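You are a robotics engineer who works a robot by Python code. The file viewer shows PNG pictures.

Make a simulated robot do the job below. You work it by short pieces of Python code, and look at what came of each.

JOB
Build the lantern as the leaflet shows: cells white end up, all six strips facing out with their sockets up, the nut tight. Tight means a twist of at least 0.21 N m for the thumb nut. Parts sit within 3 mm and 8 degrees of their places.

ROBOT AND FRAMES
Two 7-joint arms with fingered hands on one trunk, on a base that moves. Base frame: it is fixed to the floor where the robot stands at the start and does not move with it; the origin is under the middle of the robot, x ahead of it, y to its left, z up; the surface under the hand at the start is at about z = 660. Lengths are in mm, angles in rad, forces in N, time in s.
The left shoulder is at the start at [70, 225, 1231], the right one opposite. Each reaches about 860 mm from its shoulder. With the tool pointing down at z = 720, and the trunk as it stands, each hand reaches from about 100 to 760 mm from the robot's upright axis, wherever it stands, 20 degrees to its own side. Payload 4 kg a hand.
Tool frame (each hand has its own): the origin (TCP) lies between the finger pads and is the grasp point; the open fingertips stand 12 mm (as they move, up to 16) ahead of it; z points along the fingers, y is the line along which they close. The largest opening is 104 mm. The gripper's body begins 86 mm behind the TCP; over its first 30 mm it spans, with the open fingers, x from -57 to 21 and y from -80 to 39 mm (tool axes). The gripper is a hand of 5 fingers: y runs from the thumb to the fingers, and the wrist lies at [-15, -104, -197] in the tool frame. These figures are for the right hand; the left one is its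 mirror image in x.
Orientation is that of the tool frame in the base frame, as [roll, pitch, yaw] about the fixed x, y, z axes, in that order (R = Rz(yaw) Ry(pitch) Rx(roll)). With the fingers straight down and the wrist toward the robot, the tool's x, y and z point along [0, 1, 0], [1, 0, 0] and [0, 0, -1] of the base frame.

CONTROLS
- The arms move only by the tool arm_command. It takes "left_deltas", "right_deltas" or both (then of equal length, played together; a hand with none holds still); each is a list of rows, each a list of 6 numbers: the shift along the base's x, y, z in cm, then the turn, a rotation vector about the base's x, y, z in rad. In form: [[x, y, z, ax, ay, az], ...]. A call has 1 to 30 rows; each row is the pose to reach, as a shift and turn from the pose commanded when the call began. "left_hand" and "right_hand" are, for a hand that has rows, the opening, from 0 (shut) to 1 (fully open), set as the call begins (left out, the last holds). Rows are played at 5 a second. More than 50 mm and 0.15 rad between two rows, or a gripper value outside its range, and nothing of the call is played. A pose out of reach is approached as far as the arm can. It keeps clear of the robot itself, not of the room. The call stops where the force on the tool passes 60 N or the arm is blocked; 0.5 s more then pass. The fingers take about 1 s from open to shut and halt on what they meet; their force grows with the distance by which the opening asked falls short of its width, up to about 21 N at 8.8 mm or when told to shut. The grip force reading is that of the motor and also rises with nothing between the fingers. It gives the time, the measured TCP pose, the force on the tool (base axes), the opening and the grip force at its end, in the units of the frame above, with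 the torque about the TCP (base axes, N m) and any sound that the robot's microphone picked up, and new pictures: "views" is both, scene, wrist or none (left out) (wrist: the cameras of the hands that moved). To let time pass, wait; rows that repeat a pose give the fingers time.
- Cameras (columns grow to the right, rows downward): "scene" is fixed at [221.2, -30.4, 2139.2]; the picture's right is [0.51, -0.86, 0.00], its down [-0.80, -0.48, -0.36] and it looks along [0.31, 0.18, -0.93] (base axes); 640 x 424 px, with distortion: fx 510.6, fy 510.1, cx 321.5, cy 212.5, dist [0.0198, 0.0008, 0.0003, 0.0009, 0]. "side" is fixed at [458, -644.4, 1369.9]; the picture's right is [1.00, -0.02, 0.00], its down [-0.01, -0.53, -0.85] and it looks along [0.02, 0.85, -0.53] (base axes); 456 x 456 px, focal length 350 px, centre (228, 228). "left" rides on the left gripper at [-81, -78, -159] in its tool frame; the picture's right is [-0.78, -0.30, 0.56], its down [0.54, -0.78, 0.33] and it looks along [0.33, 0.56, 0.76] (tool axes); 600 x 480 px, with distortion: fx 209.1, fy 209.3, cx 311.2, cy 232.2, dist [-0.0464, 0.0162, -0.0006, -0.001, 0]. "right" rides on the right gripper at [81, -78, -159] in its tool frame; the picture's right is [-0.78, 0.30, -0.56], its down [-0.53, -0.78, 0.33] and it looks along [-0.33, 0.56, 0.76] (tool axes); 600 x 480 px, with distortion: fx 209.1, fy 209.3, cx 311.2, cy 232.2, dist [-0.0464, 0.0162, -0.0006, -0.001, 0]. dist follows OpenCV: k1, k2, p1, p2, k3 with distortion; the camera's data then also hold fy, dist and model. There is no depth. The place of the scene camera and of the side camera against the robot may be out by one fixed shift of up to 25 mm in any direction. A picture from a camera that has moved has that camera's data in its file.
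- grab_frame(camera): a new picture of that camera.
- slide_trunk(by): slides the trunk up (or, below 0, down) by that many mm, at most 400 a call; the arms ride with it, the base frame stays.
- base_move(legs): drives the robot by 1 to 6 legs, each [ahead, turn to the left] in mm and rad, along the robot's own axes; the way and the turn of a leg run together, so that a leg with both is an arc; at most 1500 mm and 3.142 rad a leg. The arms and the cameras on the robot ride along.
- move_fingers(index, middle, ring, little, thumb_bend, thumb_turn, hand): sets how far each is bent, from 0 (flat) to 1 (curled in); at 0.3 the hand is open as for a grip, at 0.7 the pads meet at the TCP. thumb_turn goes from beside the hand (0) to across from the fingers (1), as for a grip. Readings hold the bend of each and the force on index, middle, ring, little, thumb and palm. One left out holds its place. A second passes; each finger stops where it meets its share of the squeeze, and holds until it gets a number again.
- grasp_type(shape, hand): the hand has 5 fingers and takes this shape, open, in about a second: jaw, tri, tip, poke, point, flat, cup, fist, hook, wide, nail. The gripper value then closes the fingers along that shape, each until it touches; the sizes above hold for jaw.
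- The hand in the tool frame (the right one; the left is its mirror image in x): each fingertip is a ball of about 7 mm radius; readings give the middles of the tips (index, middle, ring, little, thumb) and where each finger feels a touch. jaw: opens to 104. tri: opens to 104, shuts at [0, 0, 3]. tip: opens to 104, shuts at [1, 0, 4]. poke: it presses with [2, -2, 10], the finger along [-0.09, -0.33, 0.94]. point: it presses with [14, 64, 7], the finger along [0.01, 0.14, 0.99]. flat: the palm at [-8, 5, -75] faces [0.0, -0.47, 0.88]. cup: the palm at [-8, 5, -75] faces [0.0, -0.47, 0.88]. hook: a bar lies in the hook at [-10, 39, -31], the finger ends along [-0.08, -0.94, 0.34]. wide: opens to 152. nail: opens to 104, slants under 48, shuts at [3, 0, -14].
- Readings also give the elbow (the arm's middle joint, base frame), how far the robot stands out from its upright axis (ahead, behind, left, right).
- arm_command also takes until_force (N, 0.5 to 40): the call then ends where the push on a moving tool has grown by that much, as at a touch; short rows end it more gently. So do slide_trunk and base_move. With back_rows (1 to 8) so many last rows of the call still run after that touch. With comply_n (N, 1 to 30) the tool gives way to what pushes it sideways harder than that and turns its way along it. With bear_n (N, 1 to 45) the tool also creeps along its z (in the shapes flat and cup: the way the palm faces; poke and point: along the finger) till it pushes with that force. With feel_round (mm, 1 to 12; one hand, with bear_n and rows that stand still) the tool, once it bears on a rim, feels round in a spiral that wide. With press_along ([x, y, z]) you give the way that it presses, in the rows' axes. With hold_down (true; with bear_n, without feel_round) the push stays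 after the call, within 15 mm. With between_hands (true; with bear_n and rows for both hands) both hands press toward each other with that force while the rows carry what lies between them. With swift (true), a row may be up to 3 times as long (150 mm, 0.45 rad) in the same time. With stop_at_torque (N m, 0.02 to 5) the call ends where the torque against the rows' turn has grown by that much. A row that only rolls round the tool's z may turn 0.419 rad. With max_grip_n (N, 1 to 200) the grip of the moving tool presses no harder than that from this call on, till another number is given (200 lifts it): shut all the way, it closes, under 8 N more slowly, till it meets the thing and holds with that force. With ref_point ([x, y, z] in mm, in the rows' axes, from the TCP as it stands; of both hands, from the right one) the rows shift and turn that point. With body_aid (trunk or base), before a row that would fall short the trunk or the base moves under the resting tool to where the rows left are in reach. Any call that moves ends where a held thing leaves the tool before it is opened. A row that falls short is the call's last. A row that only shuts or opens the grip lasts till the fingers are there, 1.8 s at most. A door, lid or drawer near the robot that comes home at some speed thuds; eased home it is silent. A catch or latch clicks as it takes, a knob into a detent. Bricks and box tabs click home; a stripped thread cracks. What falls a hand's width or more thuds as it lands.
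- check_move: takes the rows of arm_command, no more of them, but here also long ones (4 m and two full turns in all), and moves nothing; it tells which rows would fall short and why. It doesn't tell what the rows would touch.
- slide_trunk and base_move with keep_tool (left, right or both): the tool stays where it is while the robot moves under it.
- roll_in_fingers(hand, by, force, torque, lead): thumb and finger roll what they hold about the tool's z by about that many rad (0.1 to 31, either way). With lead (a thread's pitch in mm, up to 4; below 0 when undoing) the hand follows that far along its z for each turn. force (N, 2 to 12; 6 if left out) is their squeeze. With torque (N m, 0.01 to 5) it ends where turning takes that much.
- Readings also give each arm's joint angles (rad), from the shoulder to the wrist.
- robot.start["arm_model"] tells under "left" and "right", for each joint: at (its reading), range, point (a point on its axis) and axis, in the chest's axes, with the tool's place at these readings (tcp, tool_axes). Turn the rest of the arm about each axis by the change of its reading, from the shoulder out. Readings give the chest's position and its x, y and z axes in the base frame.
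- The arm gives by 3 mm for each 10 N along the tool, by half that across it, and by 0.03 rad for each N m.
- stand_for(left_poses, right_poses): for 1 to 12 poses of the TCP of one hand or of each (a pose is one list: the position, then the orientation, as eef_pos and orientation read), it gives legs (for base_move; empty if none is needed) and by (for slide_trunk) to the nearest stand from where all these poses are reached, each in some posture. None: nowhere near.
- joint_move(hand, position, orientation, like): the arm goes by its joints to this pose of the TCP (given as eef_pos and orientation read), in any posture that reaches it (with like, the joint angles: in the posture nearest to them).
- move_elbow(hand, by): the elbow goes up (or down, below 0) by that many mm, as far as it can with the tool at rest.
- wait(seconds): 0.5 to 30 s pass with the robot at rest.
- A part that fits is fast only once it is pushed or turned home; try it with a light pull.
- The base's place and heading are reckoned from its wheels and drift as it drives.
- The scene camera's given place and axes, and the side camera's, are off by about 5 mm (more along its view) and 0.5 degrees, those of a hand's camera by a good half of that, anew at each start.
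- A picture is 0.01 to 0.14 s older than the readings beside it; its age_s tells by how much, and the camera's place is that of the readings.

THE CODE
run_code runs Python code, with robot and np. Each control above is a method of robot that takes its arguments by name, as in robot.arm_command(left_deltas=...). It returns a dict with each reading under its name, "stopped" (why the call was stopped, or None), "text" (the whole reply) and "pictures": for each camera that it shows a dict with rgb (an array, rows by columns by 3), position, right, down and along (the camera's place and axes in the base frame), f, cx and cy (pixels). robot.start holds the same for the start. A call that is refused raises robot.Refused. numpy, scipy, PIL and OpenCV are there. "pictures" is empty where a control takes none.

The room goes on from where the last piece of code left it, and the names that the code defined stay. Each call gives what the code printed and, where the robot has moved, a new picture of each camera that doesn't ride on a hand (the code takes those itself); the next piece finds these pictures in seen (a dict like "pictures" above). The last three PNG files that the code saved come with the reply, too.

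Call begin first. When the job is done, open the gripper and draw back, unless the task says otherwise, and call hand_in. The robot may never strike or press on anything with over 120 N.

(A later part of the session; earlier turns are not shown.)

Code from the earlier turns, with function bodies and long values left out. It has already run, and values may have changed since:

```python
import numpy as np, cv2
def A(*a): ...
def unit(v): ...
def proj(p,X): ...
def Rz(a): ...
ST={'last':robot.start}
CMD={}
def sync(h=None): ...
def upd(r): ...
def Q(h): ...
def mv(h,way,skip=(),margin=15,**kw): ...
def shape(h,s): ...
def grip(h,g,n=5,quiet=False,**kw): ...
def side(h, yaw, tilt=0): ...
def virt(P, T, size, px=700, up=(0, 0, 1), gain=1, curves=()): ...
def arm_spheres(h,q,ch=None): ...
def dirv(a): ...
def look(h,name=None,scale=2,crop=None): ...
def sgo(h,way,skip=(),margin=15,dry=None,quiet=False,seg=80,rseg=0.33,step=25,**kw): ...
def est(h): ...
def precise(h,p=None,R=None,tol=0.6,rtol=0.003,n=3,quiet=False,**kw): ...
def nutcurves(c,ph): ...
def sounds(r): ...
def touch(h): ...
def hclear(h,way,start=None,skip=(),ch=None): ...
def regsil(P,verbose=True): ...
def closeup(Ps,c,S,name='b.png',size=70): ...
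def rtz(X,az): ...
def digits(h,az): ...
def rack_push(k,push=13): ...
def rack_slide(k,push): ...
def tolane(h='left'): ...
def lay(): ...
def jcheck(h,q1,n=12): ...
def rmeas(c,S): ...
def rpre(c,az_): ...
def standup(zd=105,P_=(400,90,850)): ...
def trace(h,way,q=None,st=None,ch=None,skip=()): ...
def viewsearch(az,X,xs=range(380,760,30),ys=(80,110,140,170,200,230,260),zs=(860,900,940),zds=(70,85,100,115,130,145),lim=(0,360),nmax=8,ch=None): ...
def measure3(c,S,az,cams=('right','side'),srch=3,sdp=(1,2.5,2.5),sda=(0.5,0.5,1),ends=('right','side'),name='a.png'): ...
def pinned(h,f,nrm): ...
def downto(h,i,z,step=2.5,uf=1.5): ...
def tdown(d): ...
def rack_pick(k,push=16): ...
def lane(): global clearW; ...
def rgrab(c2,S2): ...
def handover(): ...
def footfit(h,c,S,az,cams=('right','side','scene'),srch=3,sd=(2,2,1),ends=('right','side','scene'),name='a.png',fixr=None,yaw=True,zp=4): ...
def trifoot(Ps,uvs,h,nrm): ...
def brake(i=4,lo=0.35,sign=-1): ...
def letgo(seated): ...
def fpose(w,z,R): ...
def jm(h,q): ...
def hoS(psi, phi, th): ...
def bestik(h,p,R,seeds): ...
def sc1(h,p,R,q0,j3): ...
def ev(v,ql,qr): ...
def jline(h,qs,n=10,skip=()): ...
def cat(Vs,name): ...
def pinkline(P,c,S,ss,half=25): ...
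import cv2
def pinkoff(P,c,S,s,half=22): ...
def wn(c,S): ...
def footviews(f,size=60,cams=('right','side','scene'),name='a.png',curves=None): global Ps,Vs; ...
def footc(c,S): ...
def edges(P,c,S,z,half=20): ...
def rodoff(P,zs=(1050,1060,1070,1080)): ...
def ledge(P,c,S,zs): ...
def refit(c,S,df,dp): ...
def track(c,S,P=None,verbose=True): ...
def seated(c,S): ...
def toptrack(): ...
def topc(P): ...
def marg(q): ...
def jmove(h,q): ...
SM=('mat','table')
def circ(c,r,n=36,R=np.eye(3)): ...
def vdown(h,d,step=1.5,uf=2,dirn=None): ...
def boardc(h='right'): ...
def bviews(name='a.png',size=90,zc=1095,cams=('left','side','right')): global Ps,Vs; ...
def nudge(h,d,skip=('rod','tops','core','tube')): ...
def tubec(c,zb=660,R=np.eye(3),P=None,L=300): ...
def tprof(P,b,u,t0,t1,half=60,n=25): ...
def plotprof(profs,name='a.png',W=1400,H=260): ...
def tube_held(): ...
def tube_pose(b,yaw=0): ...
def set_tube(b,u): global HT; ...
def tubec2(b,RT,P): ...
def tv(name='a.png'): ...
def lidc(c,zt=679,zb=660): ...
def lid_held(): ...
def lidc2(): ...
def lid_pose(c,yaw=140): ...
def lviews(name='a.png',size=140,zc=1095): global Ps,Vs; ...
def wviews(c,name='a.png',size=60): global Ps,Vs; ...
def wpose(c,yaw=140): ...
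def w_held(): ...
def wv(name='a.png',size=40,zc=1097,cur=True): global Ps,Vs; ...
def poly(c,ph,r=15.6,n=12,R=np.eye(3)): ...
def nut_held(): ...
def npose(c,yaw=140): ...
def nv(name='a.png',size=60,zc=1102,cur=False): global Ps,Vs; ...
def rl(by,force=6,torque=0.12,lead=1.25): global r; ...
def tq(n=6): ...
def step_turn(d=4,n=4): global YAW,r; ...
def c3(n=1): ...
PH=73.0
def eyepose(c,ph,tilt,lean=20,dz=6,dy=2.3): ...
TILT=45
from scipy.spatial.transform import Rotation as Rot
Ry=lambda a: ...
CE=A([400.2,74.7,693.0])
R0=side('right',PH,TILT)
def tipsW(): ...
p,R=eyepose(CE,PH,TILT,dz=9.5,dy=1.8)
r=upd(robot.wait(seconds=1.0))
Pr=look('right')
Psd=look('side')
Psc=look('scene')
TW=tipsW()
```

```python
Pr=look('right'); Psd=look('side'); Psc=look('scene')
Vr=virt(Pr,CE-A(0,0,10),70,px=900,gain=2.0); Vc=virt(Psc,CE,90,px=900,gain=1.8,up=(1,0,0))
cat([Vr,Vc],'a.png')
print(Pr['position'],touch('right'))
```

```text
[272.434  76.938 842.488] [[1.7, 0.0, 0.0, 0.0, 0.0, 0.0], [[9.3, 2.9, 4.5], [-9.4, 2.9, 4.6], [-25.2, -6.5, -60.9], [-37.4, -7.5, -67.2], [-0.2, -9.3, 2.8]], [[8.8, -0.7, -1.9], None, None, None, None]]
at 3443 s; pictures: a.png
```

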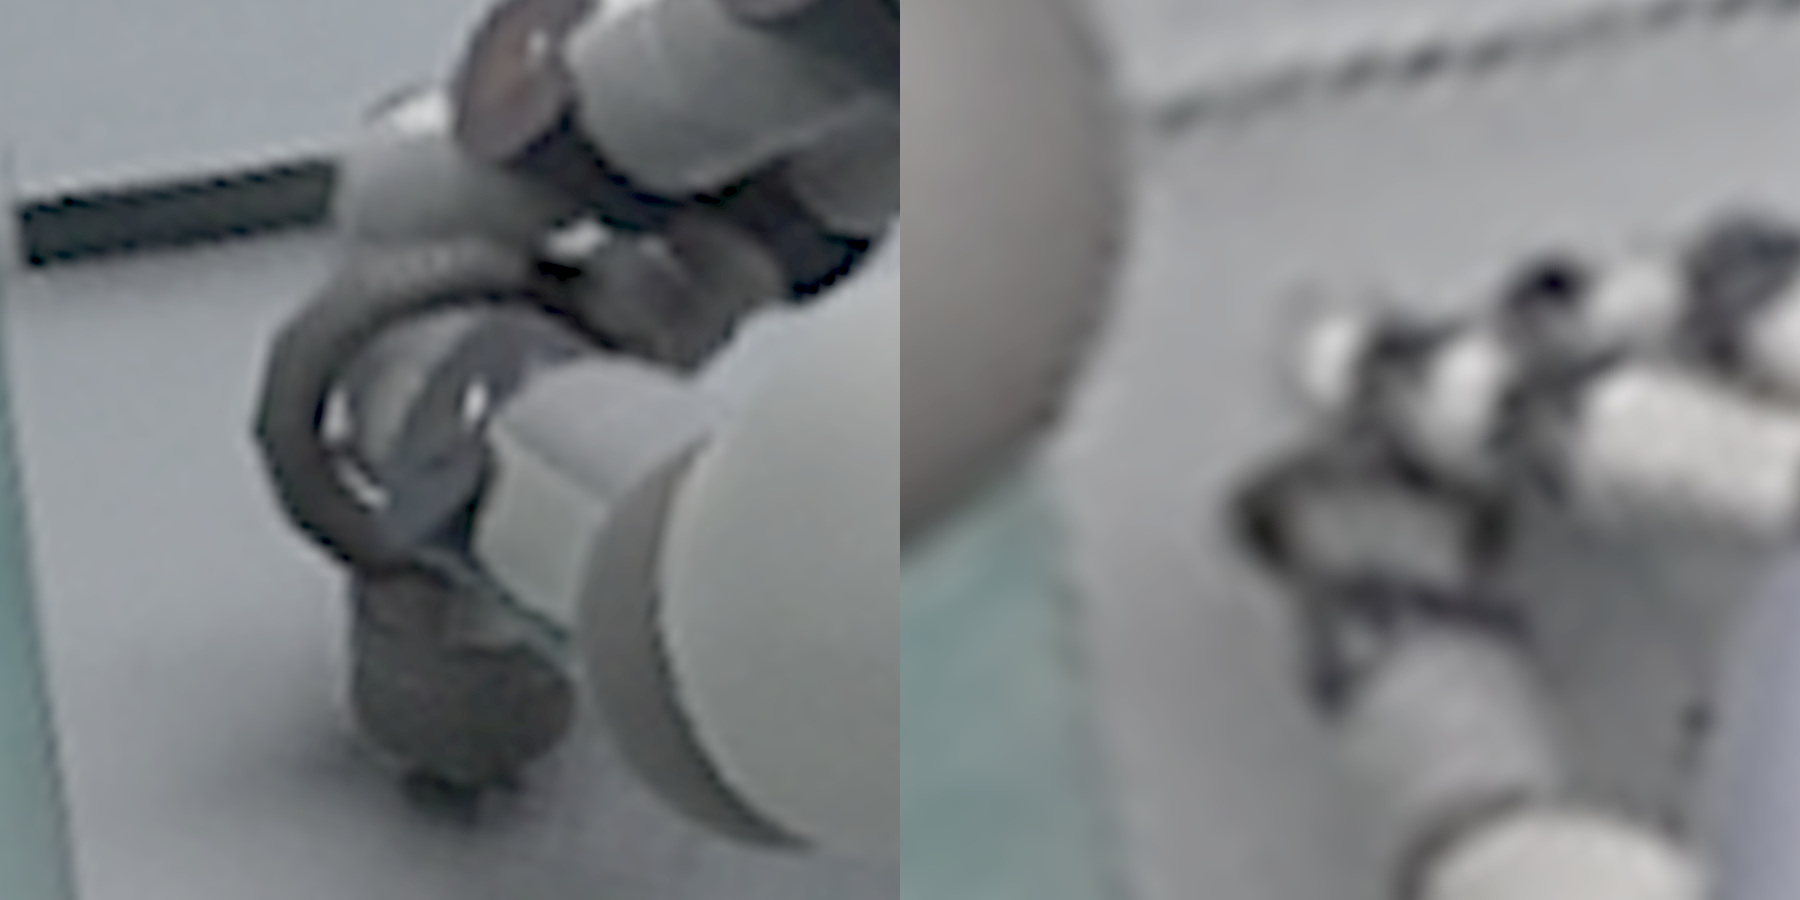

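```python
from scipy.optimize import least_squares
def rayV(V,uv):
    return unit(V['along']+V['right']*(uv[0]-V['cx'])/V['f']+V['down']*(uv[1]-V['cy'])/V['f'])
def eyeframe(x):
    Rm=Rot.from_rotvec(x[3:6]).as_matrix()@Rz(PH)
    return A(x[:3]),Rm   # columns: ring's horizontal, normal, up
def eyecurves(c,Rm):
    th=np.radians(np.arange(0,360,10)); e,n,u=Rm.T
    ci=np.cos(th)[:,None]*e+np.sin(th)[:,None]*n
    return [c+12*(np.cos(th)[:,None]*e+np.sin(th)[:,None]*u), c-26*u+8.3*ci, c-13*u+8.3*ci]
def dring(V,uv,c,Rm):
    th=np.radians(np.arange(0,360,1.)); C=c+12*(np.cos(th)[:,None]*Rm[:,0]+np.sin(th)[:,None]*Rm[:,2])
    d=rayV(V,uv); W=C-V['position']; return np.linalg.norm(W-(W@d)[:,None]*d,axis=1).min()
def dcollar(V,uv,c,Rm):
    cu=eyecurves(c,Rm); pts=proj(V,np.vstack(cu[1:])).astype(np.float32)
    h=cv2.convexHull(pts); return cv2.pointPolygonTest(h,(float(uv[0]),float(uv[1])),True)/V['f']*np.linalg.norm(c-V['position'])
ro=[(255,430),(272,335),(290,515),(345,568),(440,235)]; ri=[(325,405),(337,480),(370,340),(470,305),(555,312)]
co=[(352,620),(352,700),(400,768),(470,783),(540,752),(575,700)]
so=[(333,510),(612,520),(450,447)]
def res(x):
    c,Rm=eyeframe(x); o=[dring(Vr,u,c,Rm)-2.7 for u in ro+ri]+[dcollar(Vr,u,c,Rm) for u in co]+[0.5*(dring(Vc,u,c,Rm)-3.0) for u in so]+[0.4*dcollar(Vc,(410,700),c,Rm)]
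    o+=list(0.05*(c-CE))+[0.3*(min(eyecurves(c,Rm)[1][:,2])-667.3)]
    return o
best=None
for a in (0.3,0.5,0.7):
    s=least_squares(res,np.r_[CE+A(-5,1,1),a*dirv(PH)],diff_step=1e-3,x_scale=[1,1,1,.05,.05,.05])
    if best is None or s.cost<best.cost: best=s
c,Rm=eyeframe(best.x); print(best.cost,c.round(1),Rm.round(2),'tilt',np.degrees(np.arccos(Rm[2,2])),'lean az',np.degrees(np.arctan2(Rm[1,2],Rm[0,2])),'low',eyecurves(c,Rm)[1][:,2].min(),'bottom',c-26*Rm[:,2])
cat([virt(Pr,CE-A(0,0,10),70,px=900,gain=2.0,curves=eyecurves(c,Rm)),virt(Psc,CE,90,px=900,gain=1.8,up=(1,0,0),curves=eyecurves(c,Rm))],'a.png')
```

```text
2.588620271247688 [391.4  74.1 697.9] [[-0.15 -0.92  0.35]
 [ 0.99 -0.16  0.  ]
 [ 0.05  0.35  0.94]] tilt 20.60657638034775 lean az 0.5219494963235957 low 670.5989131222317 bottom [382.291  74.04  673.519]
at 3443 s; pictures: a.png
```

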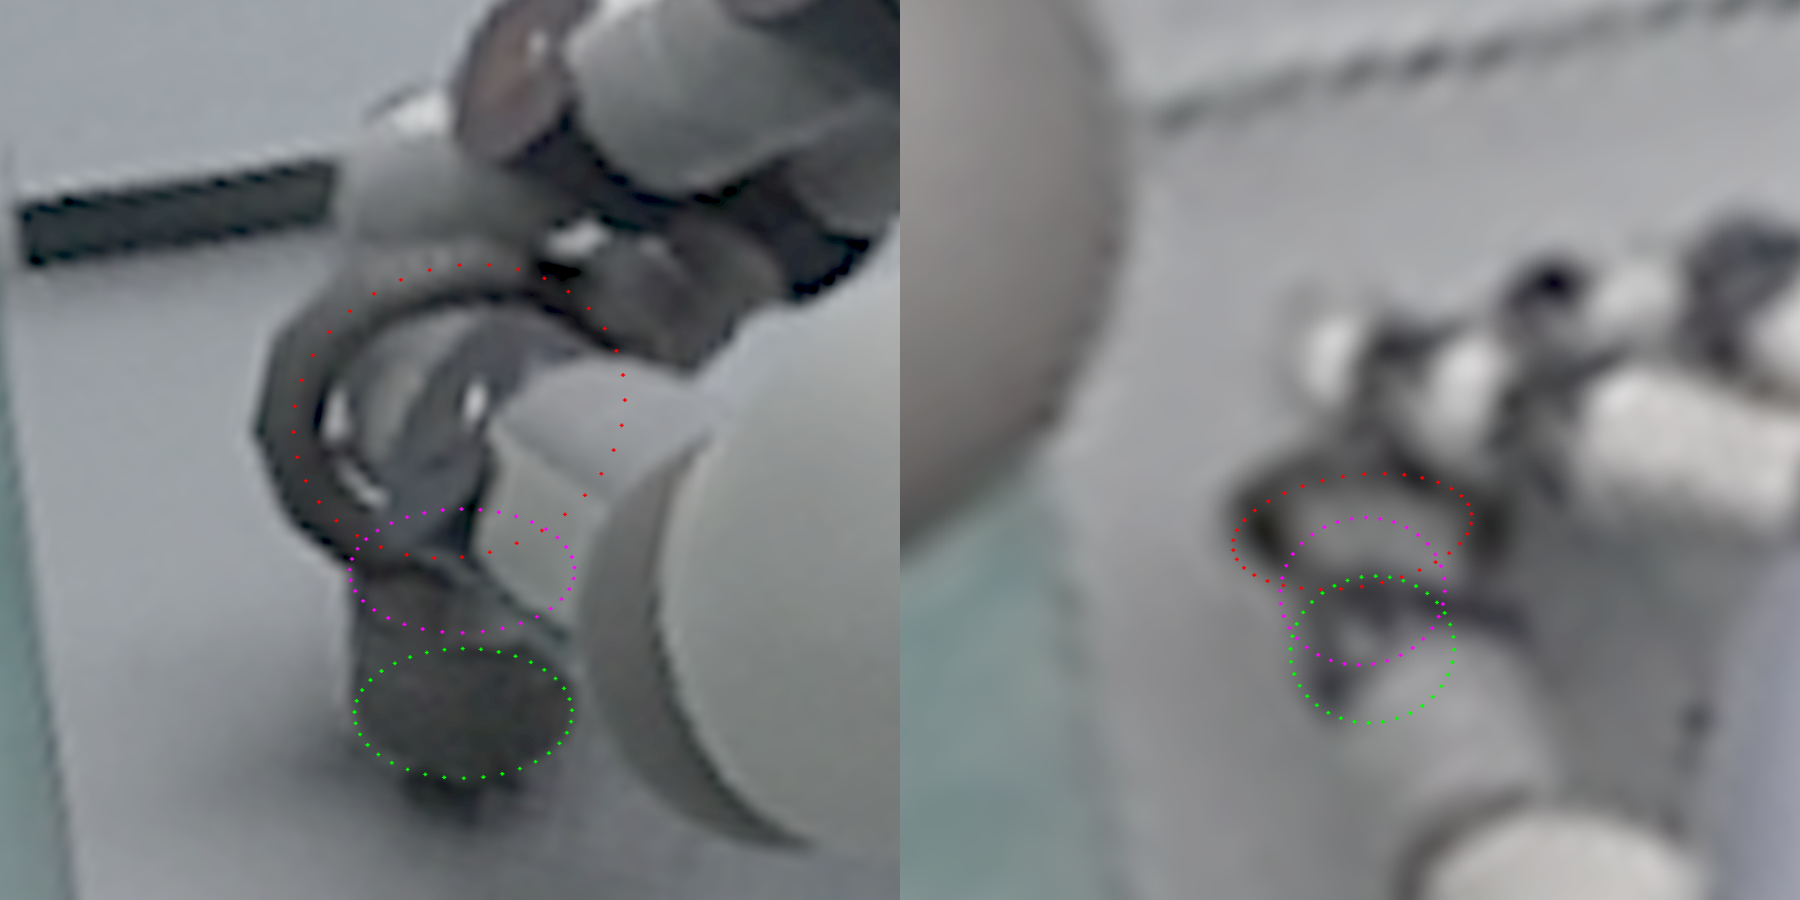

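```python
def ev(name='a.png',cur=()):
    global Pr,Psc,Vr,Vc
    Pr=look('right'); Psc=look('scene')
    Vr=virt(Pr,CE-A(0,0,10),70,px=900,gain=2.0,curves=cur); Vc=virt(Psc,CE,90,px=900,gain=1.8,up=(1,0,0),curves=cur)
    cat([Vr,Vc],name)
sync('right')
r=grip('right',0.06)
r=upd(robot.wait(seconds=0.7)); print(touch('right'),r['right_finger_gap'])
ev(cur=nutcurves(CE,PH))
```

```text
R t=3445 p [400.2, 68.1, 700.8] F [-0.5, 0.6, 0.5] T [0.0, -0.01, 0.03] gap 5.6 grip 0.0 ff [0.0, 0.0, 0.1, 0.0, 0.0, 0.1]  
[[0.0, 0.0, 0.0, 0.1, 0.1, 0.0], [[8.8, 10.4, 3.8], [-9.2, 10.0, 4.1], [-25.8, -7.3, -54.5], [-37.0, -7.7, -62.5], [0.4, -11.2, 2.9]], [[8.8, -0.7, -1.9], None, None, None, None]] 5.6
at 3446 s; pictures: scene, side, a.png
```

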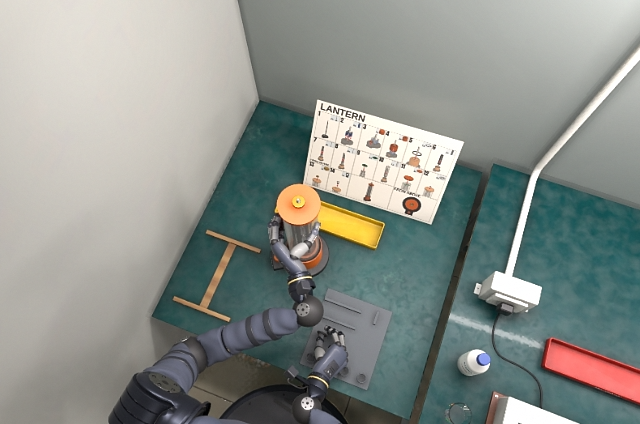

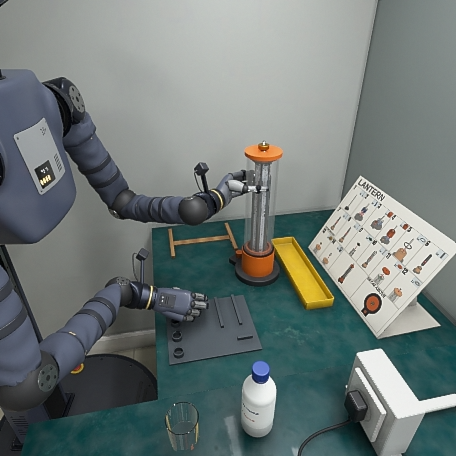

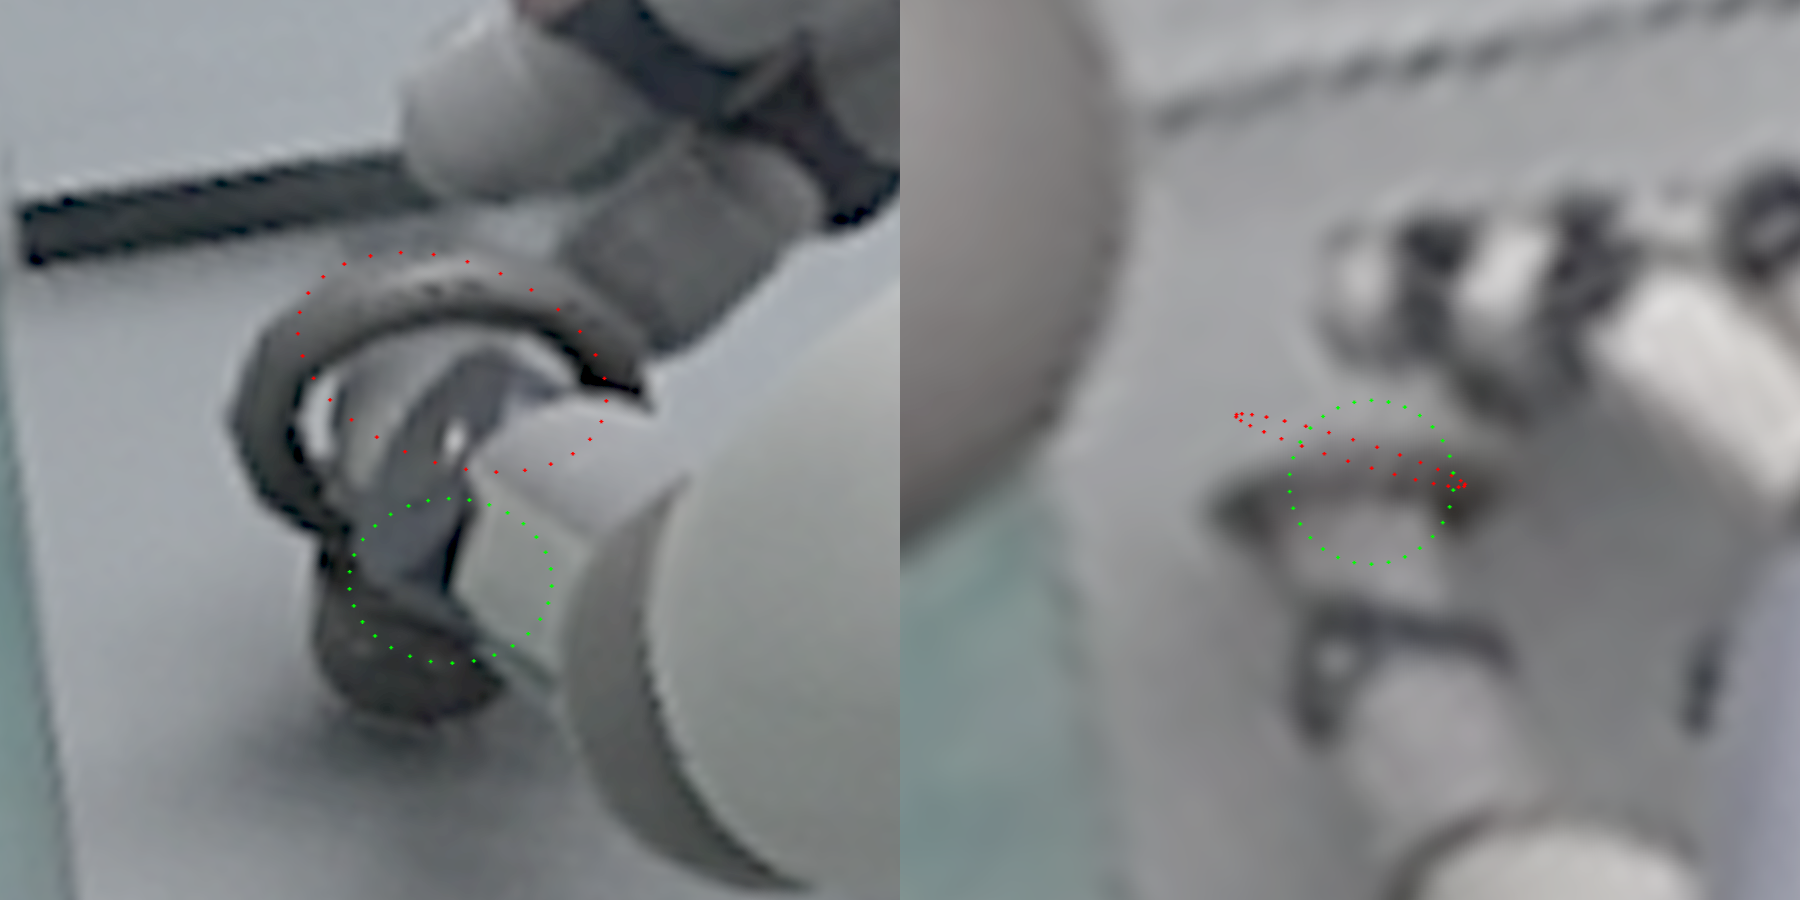

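```python
sync('right'); p,R=CMD['right']; pe0=est('right')[0]
precise('right',pe0+A(0,0,-2.5),R,skip=SM+('eye',),tol=0.5)
ev('b.png',cur=nutcurves(CE,PH))
r=grip('right',0.14); r=grip('right',0.26)
r=upd(robot.wait(seconds=0.7)); print(touch('right'),r['right_finger_gap'],sounds(r))
ev(cur=nutcurves(CE,PH))
```

```text
precise right 1 [400.5  68.3 697.9] err [0.03 0.05 0.14] [-0.01  0.04 -0.02]
R t=3449 p [400.8, 68.3, 698.3] F [0.2, 0.0, 0.2] T [-0.01, 0.01, 0.0] gap 13.7 grip 0.0 ff [0.0, 0.0, 0.0, 0.1, 0.1, 0.0]  
R t=3450 p [400.8, 68.4, 698.3] F [0.3, 0.8, -0.3] T [-0.01, 0.0, -0.02] gap 26.2 grip 0.1 ff [0.0, 0.1, 0.0, 0.1, 0.1, 0.1]  
[[0.0, 0.1, 0.0, 0.1, 0.0, 0.1], [[9.1, 19.9, 4.7], [-9.3, 21.4, 3.5], [-25.8, -7.3, -54.5], [-35.7, -7.6, -61.8], [0.0, -21.8, 2.8]], [[8.8, -0.7, -1.9], None, None, None, None]] 26.2 []
at 3451 s; pictures: scene, side, b.png, a.png
```

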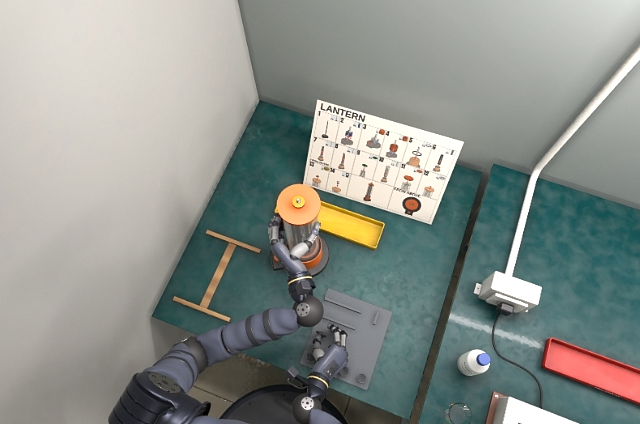

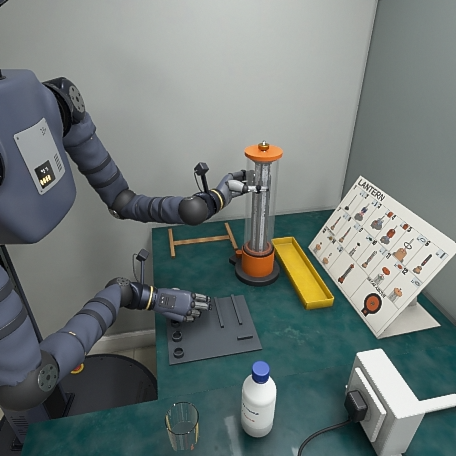

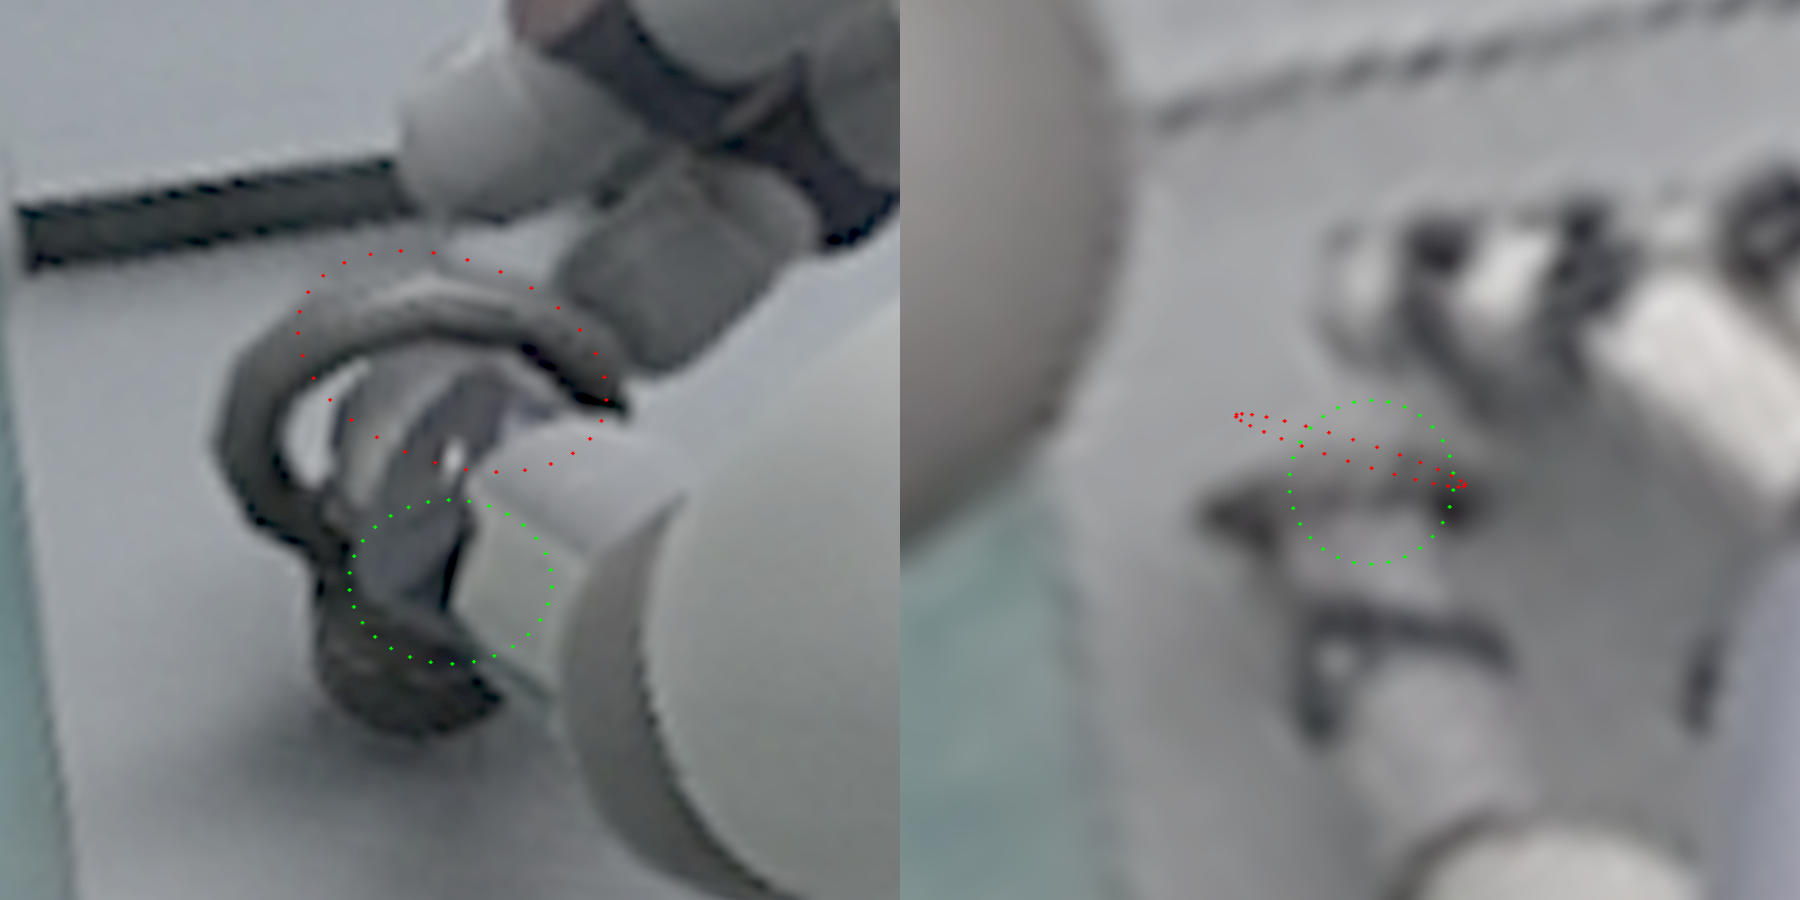

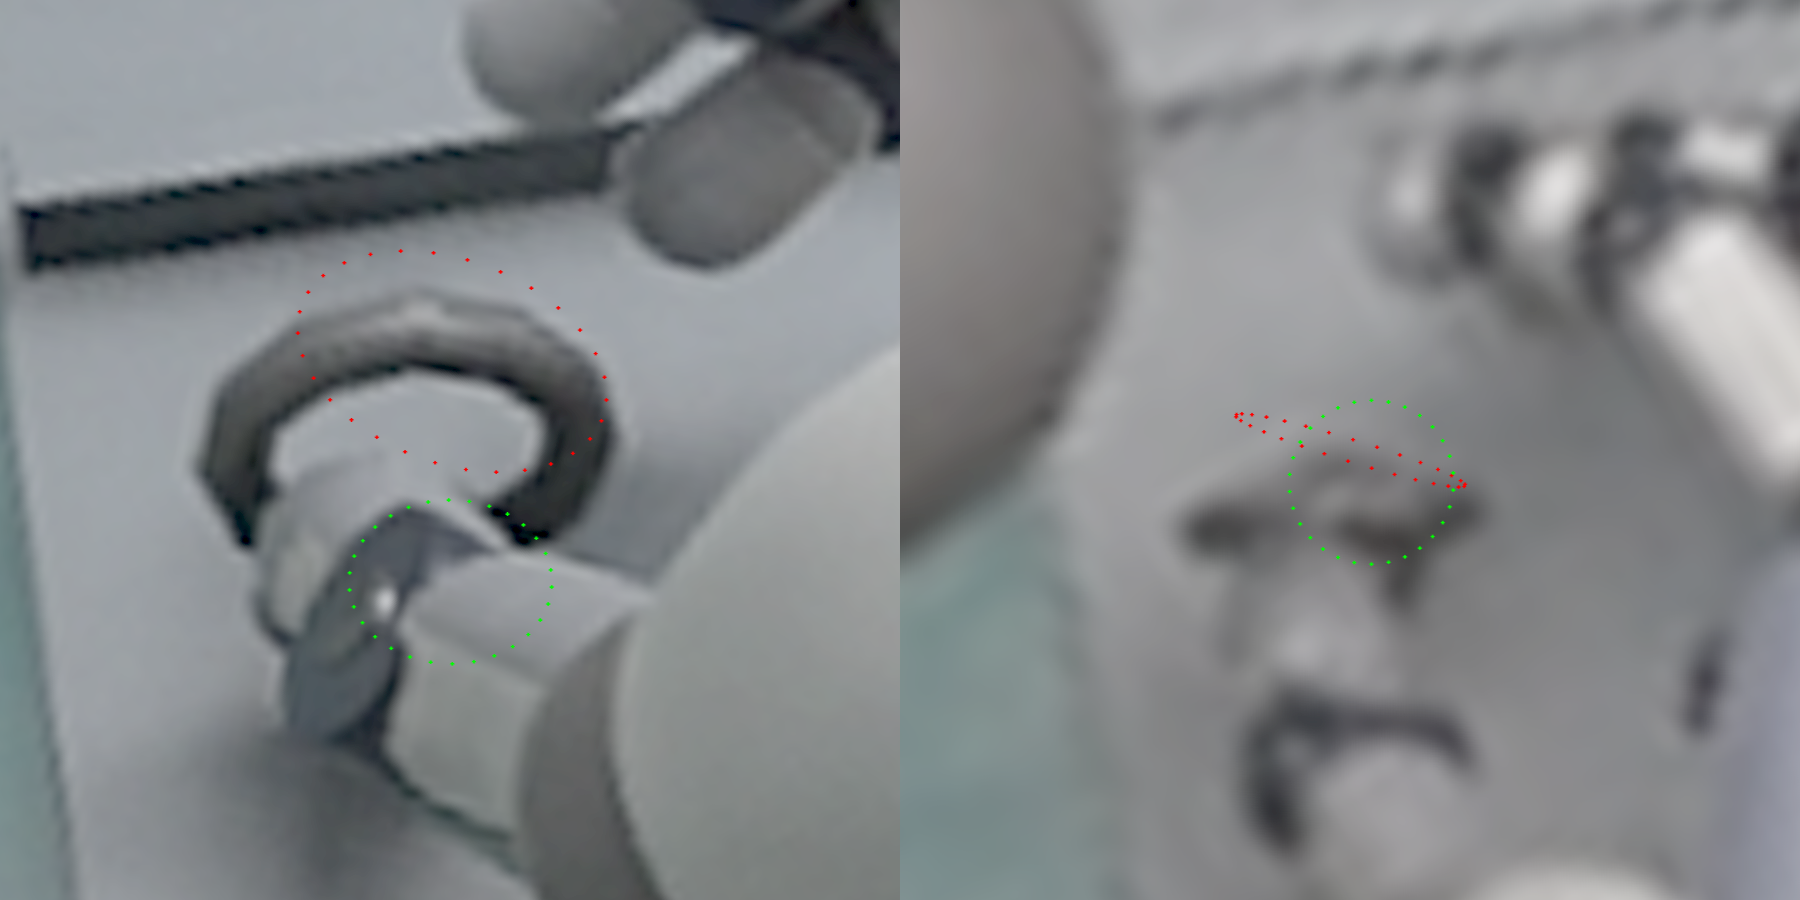

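```python
r=grip('right',0.45); sync('right'); p,R=CMD['right']
mv('right',[(p-45*R0[:,2]+A(0,0,5),R)],skip=SM+('eye',),step=8)
Pa=look('right')
d=sgo('right',[(A([394,30,745.]),side('right',85,50))],skip=('eye',),dry=(Q('right'),CMD['right'],None))
sgo('right',[(A([394,30,745.]),side('right',85,50))],skip=('eye',),step=12)
Pb=look('right'); Psc=look('scene'); Psd=look('side')
CE=A([394.,77,693]); PH=92
Va=virt(Pa,CE-A(0,0,8),60,px=660,gain=1.8,curves=nutcurves(CE,PH)); Vb=virt(Pb,CE-A(0,0,8),60,px=660,gain=1.8,curves=nutcurves(CE,PH)); Vc=virt(Psc,CE,80,px=660,gain=1.8,up=(1,0,0),curves=nutcurves(CE,PH))
cat([Va,Vb,Vc],'a.png')
```

```text
R t=3453 p [400.8, 68.4, 698.3] F [0.0, -0.3, 0.3] T [0.0, 0.0, 0.01] gap 45.2 grip 0.0 ff [0.0, 0.1, 0.0, 0.0, 0.0, 0.0]  
R t=3454 p [391.1, 36.6, 734.8] F [0.4, 0.5, -0.1] T [-0.03, 0.02, 0.03] gap 45.2 grip 0.0 ff [0.1, 0.0, 0.0, 0.0, 0.0, 0.0]  
dry [394.  30. 745.] (30.6, 'mat') 0 elbow moves [] [ 0.5   0.61 -1.45  1.97 -0.22 -0.87  2.05] elbow [ 208. -396.  942.] arm/body 60 96
R t=3457 p [392.2, 29.9, 743.6] F [-0.8, 0.0, -0.3] T [-0.02, -0.02, 0.0] gap 45.2 grip 0.0 ff [0.1, 0.1, 0.0, 0.1, 0.0, 0.0]  
  q [ 0.508  0.607 -1.468  1.965 -0.237 -0.866  2.079] elbow [211.7, -398.1, 944.1] out [588.0, 270.0, 374.0, 462.0] chest z 1189.5 clear (np.float64(35.74624496712124), 'eye')
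at 3457 s; pictures: scene, side, a.png
```

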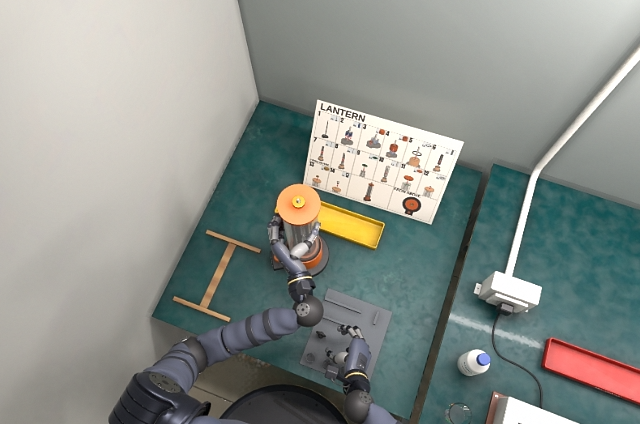

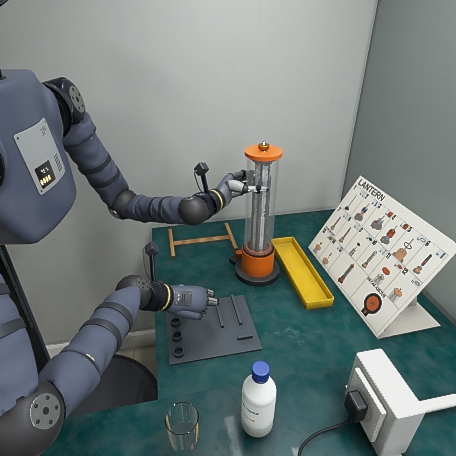

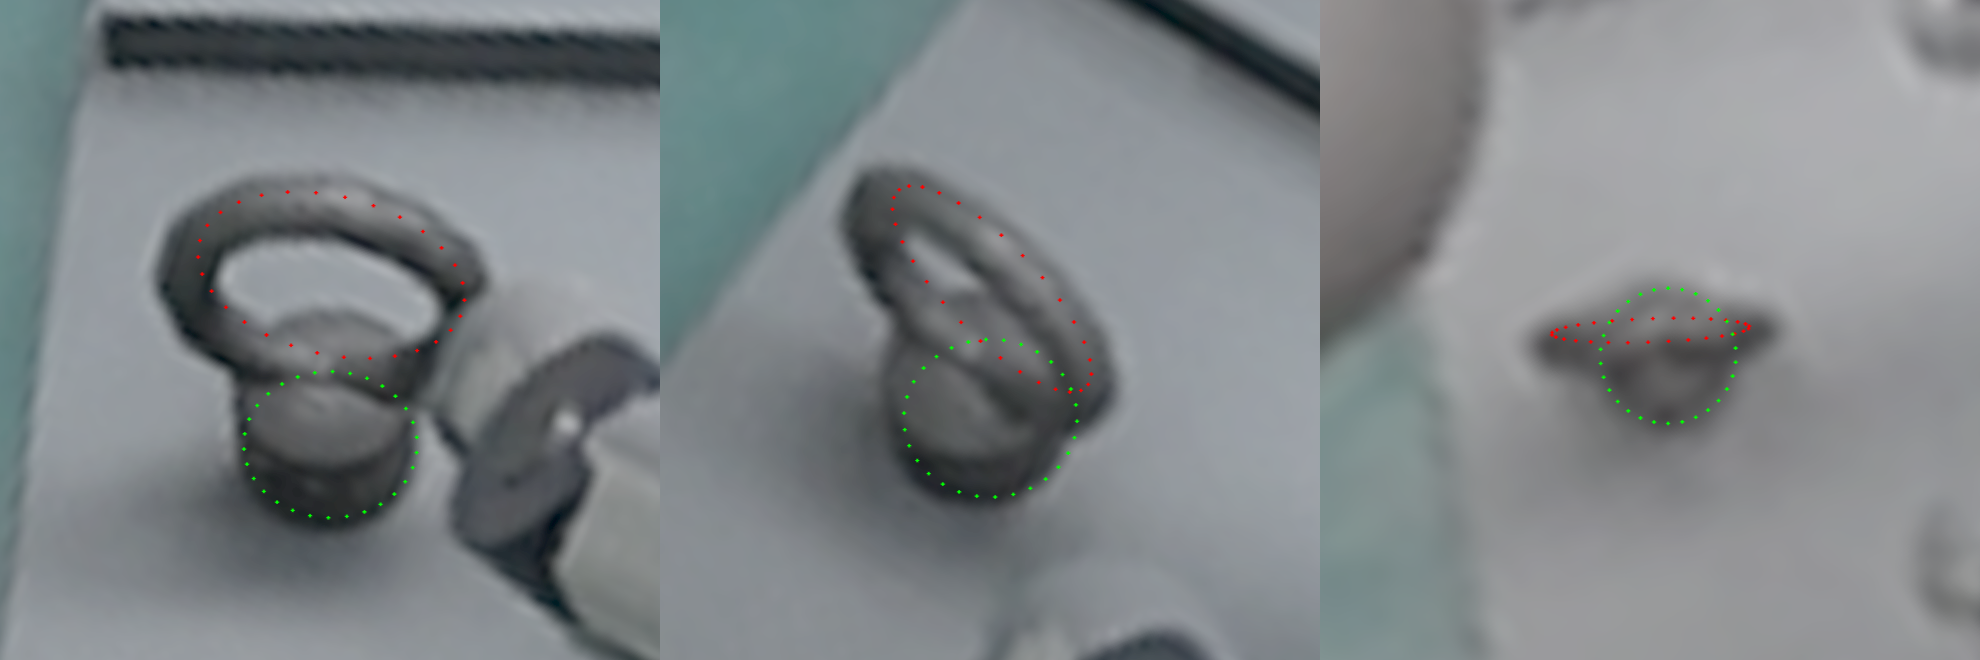

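```python
def dcirc(V,uv,c,rad):
    pts=proj(V,circ(c,rad,90)).astype(np.float32)
    return cv2.pointPolygonTest(cv2.convexHull(pts),(float(uv[0]),float(uv[1])),True)/V['f']*np.linalg.norm(A(c)-V['position'])
def dring2(V,uv,c,ph,Rr):
    th=np.radians(np.arange(0,360,1.)); C=c+Rr*(np.cos(th)[:,None]*dirv(ph)+np.sin(th)[:,None]*A(0,0,1.))
    d=rayV(V,uv); W=C-V['position']; return np.linalg.norm(W-(W@d)[:,None]*d,axis=1).min()
def res(x):
    cx,cy,z0,hc,rc,hr,Rr,rt,ph=x
    b=A(cx,cy,z0); t=A(cx,cy,z0+hc); c=A(cx,cy,z0+hr)
    o=[dcirc(Va,u,b,rc) for u in [(330,528),(262,500),(400,500)]]+[dcirc(Va,u,t,rc) for u in [(325,472),(335,310),(236,395),(260,445),(390,450)]]
    o+=[dcirc(Vb,u,b,rc) for u in [(330,505),(270,482),(395,475)]]+[dcirc(Vb,u,t,rc) for u in [(320,462),(222,370),(255,438),(310,292)]]
    o+=[dring2(Va,u,c,ph,Rr)-rt for u in [(157,280),(310,173),(487,280),(213,285),(310,235),(195,205),(440,215),(185,345),(430,300)]]
    o+=[dring2(Vb,u,c,ph,Rr)-rt for u in [(182,215),(225,165),(455,385),(345,222),(210,290),(420,305)]]
    o+=[0.5*(z0-666.7)]
    return o
s=least_squares(res,[393,77.5,666.7,10,8.3,26,13,2.5,93],diff_step=None,x_scale=1,method='trf',jac=lambda x:np.array([(A(res(x+0.05*e))-A(res(x-0.05*e)))/0.1 for e in np.eye(9)]).T)
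print(s.cost,s.x.round(2))
EX=s.x.copy()
def ecur(b,ph,Rm=None):
    Rm=Rz(ph) if Rm is None else Rm
    th=np.radians(np.arange(0,360,10)); e,n,u=Rm.T
    ci=np.cos(th)[:,None]*e+np.sin(th)[:,None]*n
    return [b+EX[5]*u+EX[6]*(np.cos(th)[:,None]*e+np.sin(th)[:,None]*u), b+EX[4]*ci, b+EX[3]*u+EX[4]*ci]
cu=ecur(EX[:3],EX[8])
cat([virt(Pa,CE-A(0,0,8),60,px=660,gain=1.8,curves=cu),virt(Pb,CE-A(0,0,8),60,px=660,gain=1.8,curves=cu),virt(Psd,CE-A(0,0,8),80,px=660,gain=1.8,curves=cu)],'a.png')
```

```text
1.1901264257639788 [392.62  76.99 667.14  10.27   8.79  24.52  12.93   2.58  92.46]
at 3457 s; pictures: a.png
```

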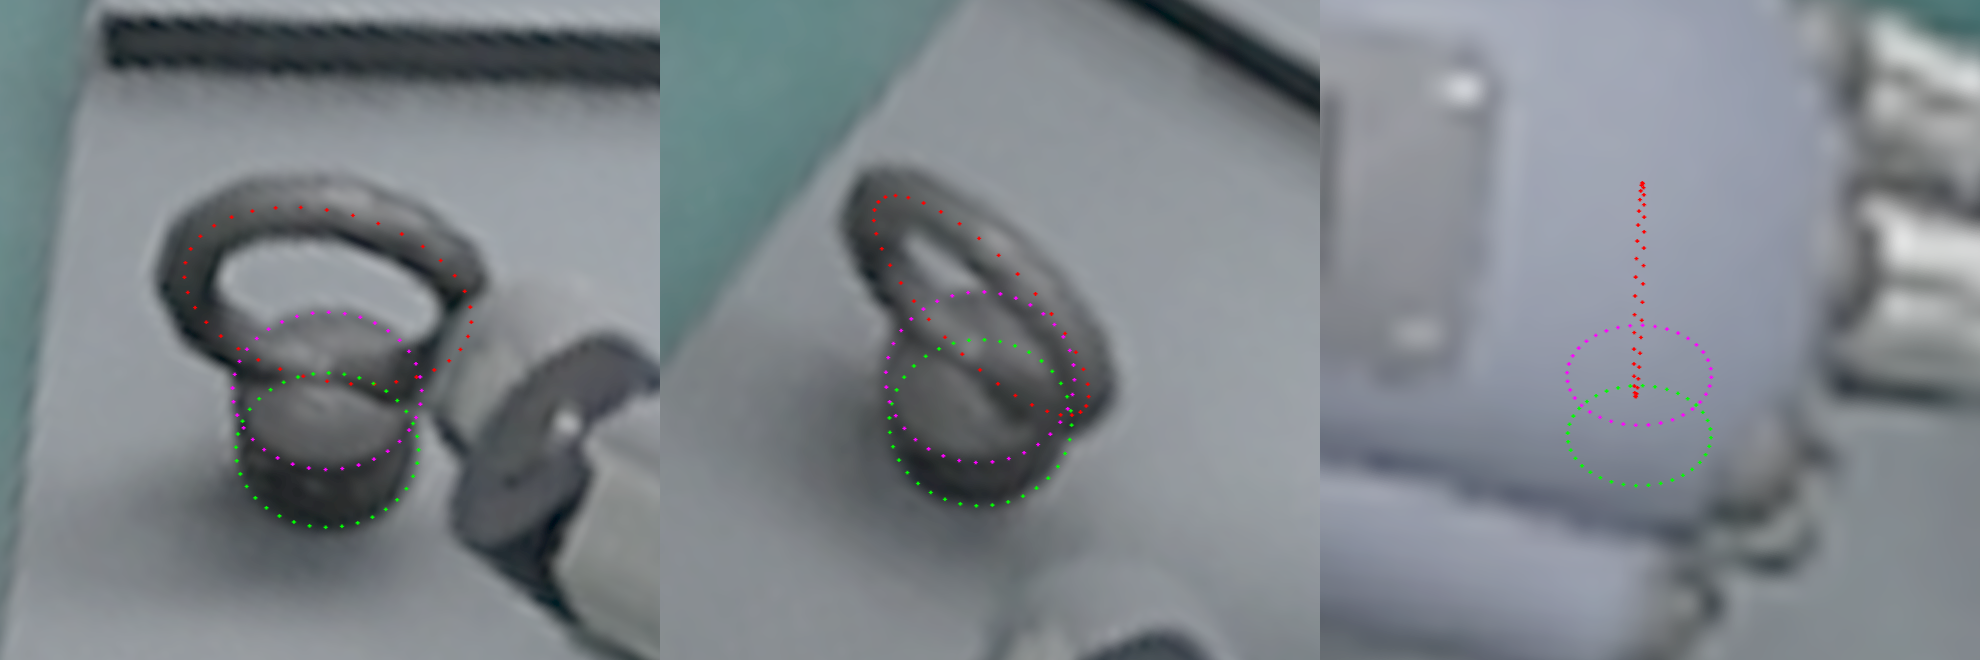

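```python
shape('right','tip'); r=grip('right',0.33,max_grip_n=5); print(touch('right')[1])
EB=EX[:3].copy(); PH=92.5
def colpose(b,ph,tilt,h=7.0):
    Rr=side('right',ph,tilt); return A(b)+A(0,0,h)-Rr@A([0.3,0,3.6]),Rr
for tilt in (50,55,60):
    p,R=colpose(EB,PH,tilt)
    d=sgo('right',[(p-35*R[:,2],R),(p,R)],skip=SM+('eye',),dry=(Q('right'),CMD['right'],None))
    S=arm_spheres('right',d[0])[0]; i=np.argsort(S[:,2]-S[:,3])[:5]; print(tilt,[( (R.T@(S[k,:3]-p)).round(0).tolist(),S[k,3],(S[k,2]-S[k,3]).round(1)) for k in i])
```

```text
R t=3460 p [393.9, 28.8, 745.2] F [0.3, 0.0, -0.7] T [0.03, 0.0, 0.01] gap 33.7 grip 0.1 ff [0.1, 0.1, 0.0, 0.0, 0.1, 0.0]  
[[-0.3, 23.7, 5.3], [-8.6, -4.6, -47.2], [-25.8, -7.3, -54.5], [-35.7, -7.6, -61.8], [-0.2, -25.4, 3.3]]
dry [393.  74. 677.] (56.7, 'dev') 0 elbow moves [] [ 0.5   0.45 -1.51  1.66 -0.28 -0.64  2.06] elbow [ 218. -351.  922.] arm/body 68 106
50 [([-0.0, 24.0, 5.0], np.float64(8.0), np.float64(664.5)), ([-0.0, -25.0, 3.0], np.float64(8.0), np.float64(666.1)), ([-43.0, 35.0, -36.0], np.float64(10.0), np.float64(666.6)), ([-43.0, 5.0, -36.0], np.float64(10.0), np.float64(666.6)), ([-0.0, 33.0, -9.0], np.float64(9.0), np.float64(674.2))]
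dry [393.  75. 677.] (60.6, 'arm') 0 elbow moves [-15] [ 0.44  0.42 -1.42  1.69 -0.19 -0.73  1.85] elbow [ 205. -342.  911.] arm/body 81 97
55 [([-0.0, 24.0, 5.0], np.float64(8.0), np.float64(664.4)), ([-0.0, -25.0, 3.0], np.float64(8.0), np.float64(666.1)), ([-43.0, 35.0, -36.0], np.float64(10.0), np.float64(671.7)), ([-43.0, 5.0, -36.0], np.float64(10.0), np.float64(671.7)), ([-0.0, 33.0, -9.0], np.float64(9.0), np.float64(674.9))]
dry [393.  75. 677.] (47.4, 'arm') 0 elbow moves [-27] [ 0.4   0.38 -1.36  1.7  -0.15 -0.84  1.69] elbow [ 195. -330.  902.] arm/body 91 89
60 [([-0.0, 24.0, 5.0], np.float64(8.0), np.float64(664.4)), ([-0.0, -25.0, 3.0], np.float64(8.0), np.float64(666.2)), ([-0.0, 33.0, -9.0], np.float64(9.0), np.float64(675.5)), ([-43.0, 35.0, -36.0], np.float64(10.0), np.float64(676.8)), ([-43.0, 5.0, -36.0], np.float64(10.0), np.float64(676.8))]
at 3460 s; pictures: scene, side
```

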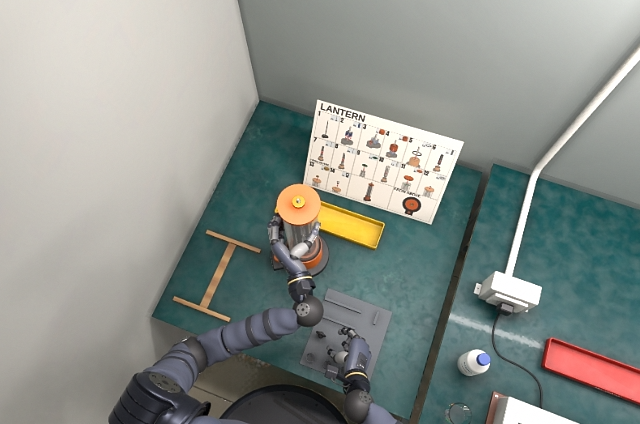

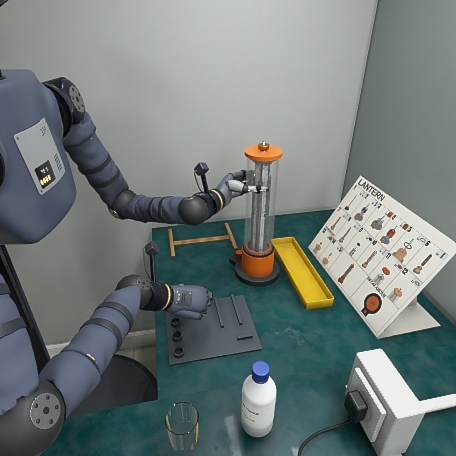

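```python
TILT=60
r=grip('right',0.29)
p,R=colpose(EB,PH,TILT)
sgo('right',[(p-45*R[:,2]+A(0,0,5),R)],skip=SM+('eye',),step=12)
precise('right',p-45*R[:,2]+A(0,0,5),R,skip=SM+('eye',),tol=0.8)
r=mv('right',[(p+A(0,0,5),R)],skip=SM+('eye',),step=5,until_force=2)
precise('right',p+A(0,0,5),R,skip=SM+('eye',),tol=0.5)
def tipsW(i=(0,4)):
    pe,Re=est('right'); T=A(ST['last']['right_fingertips'])[list(i)]; return pe+T@Re.T
TW=tipsW(); print(TW.round(1),touch('right')[0])
Pr=look('right'); Psc=look('scene')
cat([virt(Pr,EB+A(0,0,15),90,px=900,gain=1.8,curves=ecur(EB,PH)+[TW]),virt(Psc,EB,160,px=900,gain=1.5,up=(1,0,0),curves=ecur(EB,PH)+[TW])],'a.png')
```

```text
R t=3461 p [393.9, 28.8, 745.2] F [-0.4, 0.0, -0.8] T [0.01, 0.0, 0.01] gap 29.7 grip 0.2 ff [0.0, 0.0, 0.0, 0.0, 0.1, 0.0]  
R t=3463 p [392.6, 52.4, 720.8] F [-0.8, -1.3, 0.0] T [0.02, 0.04, -0.01] gap 29.5 grip 0.1 ff [0.0, 0.1, 0.0, 0.0, 0.0, 0.1]  
  q [ 0.45   0.48  -1.36   1.871 -0.073 -0.918  1.682] elbow [204.6, -361.3, 921.9] out [589.0, 270.0, 374.0, 426.0] chest z 1189.7 clear (np.float64(-0.37189238341395026), 'eye')
precise right 2 [393.7  52.5 721.1] err [ 0.71 -0.93 -0.55] [-0.11 -0.11  0.01]
R t=3468 p [393.0, 74.2, 681.9] F [-0.3, -0.4, 0.4] T [-0.05, 0.04, -0.01] gap 29.7 grip 0.1 ff [0.0, 0.0, 0.1, 0.1, 0.0, 0.0]  
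precise right 2 [392.7  74.9 682.1] err [-1.17  1.35  1.34] [0.33 0.19 0.05]
[[413.9  78.9 680. ]
 [368.7  77.3 680.8]] [0.0, 0.0, 0.0, 0.1, 0.0, 0.0]
at 3470 s; pictures: scene, side, a.png
```

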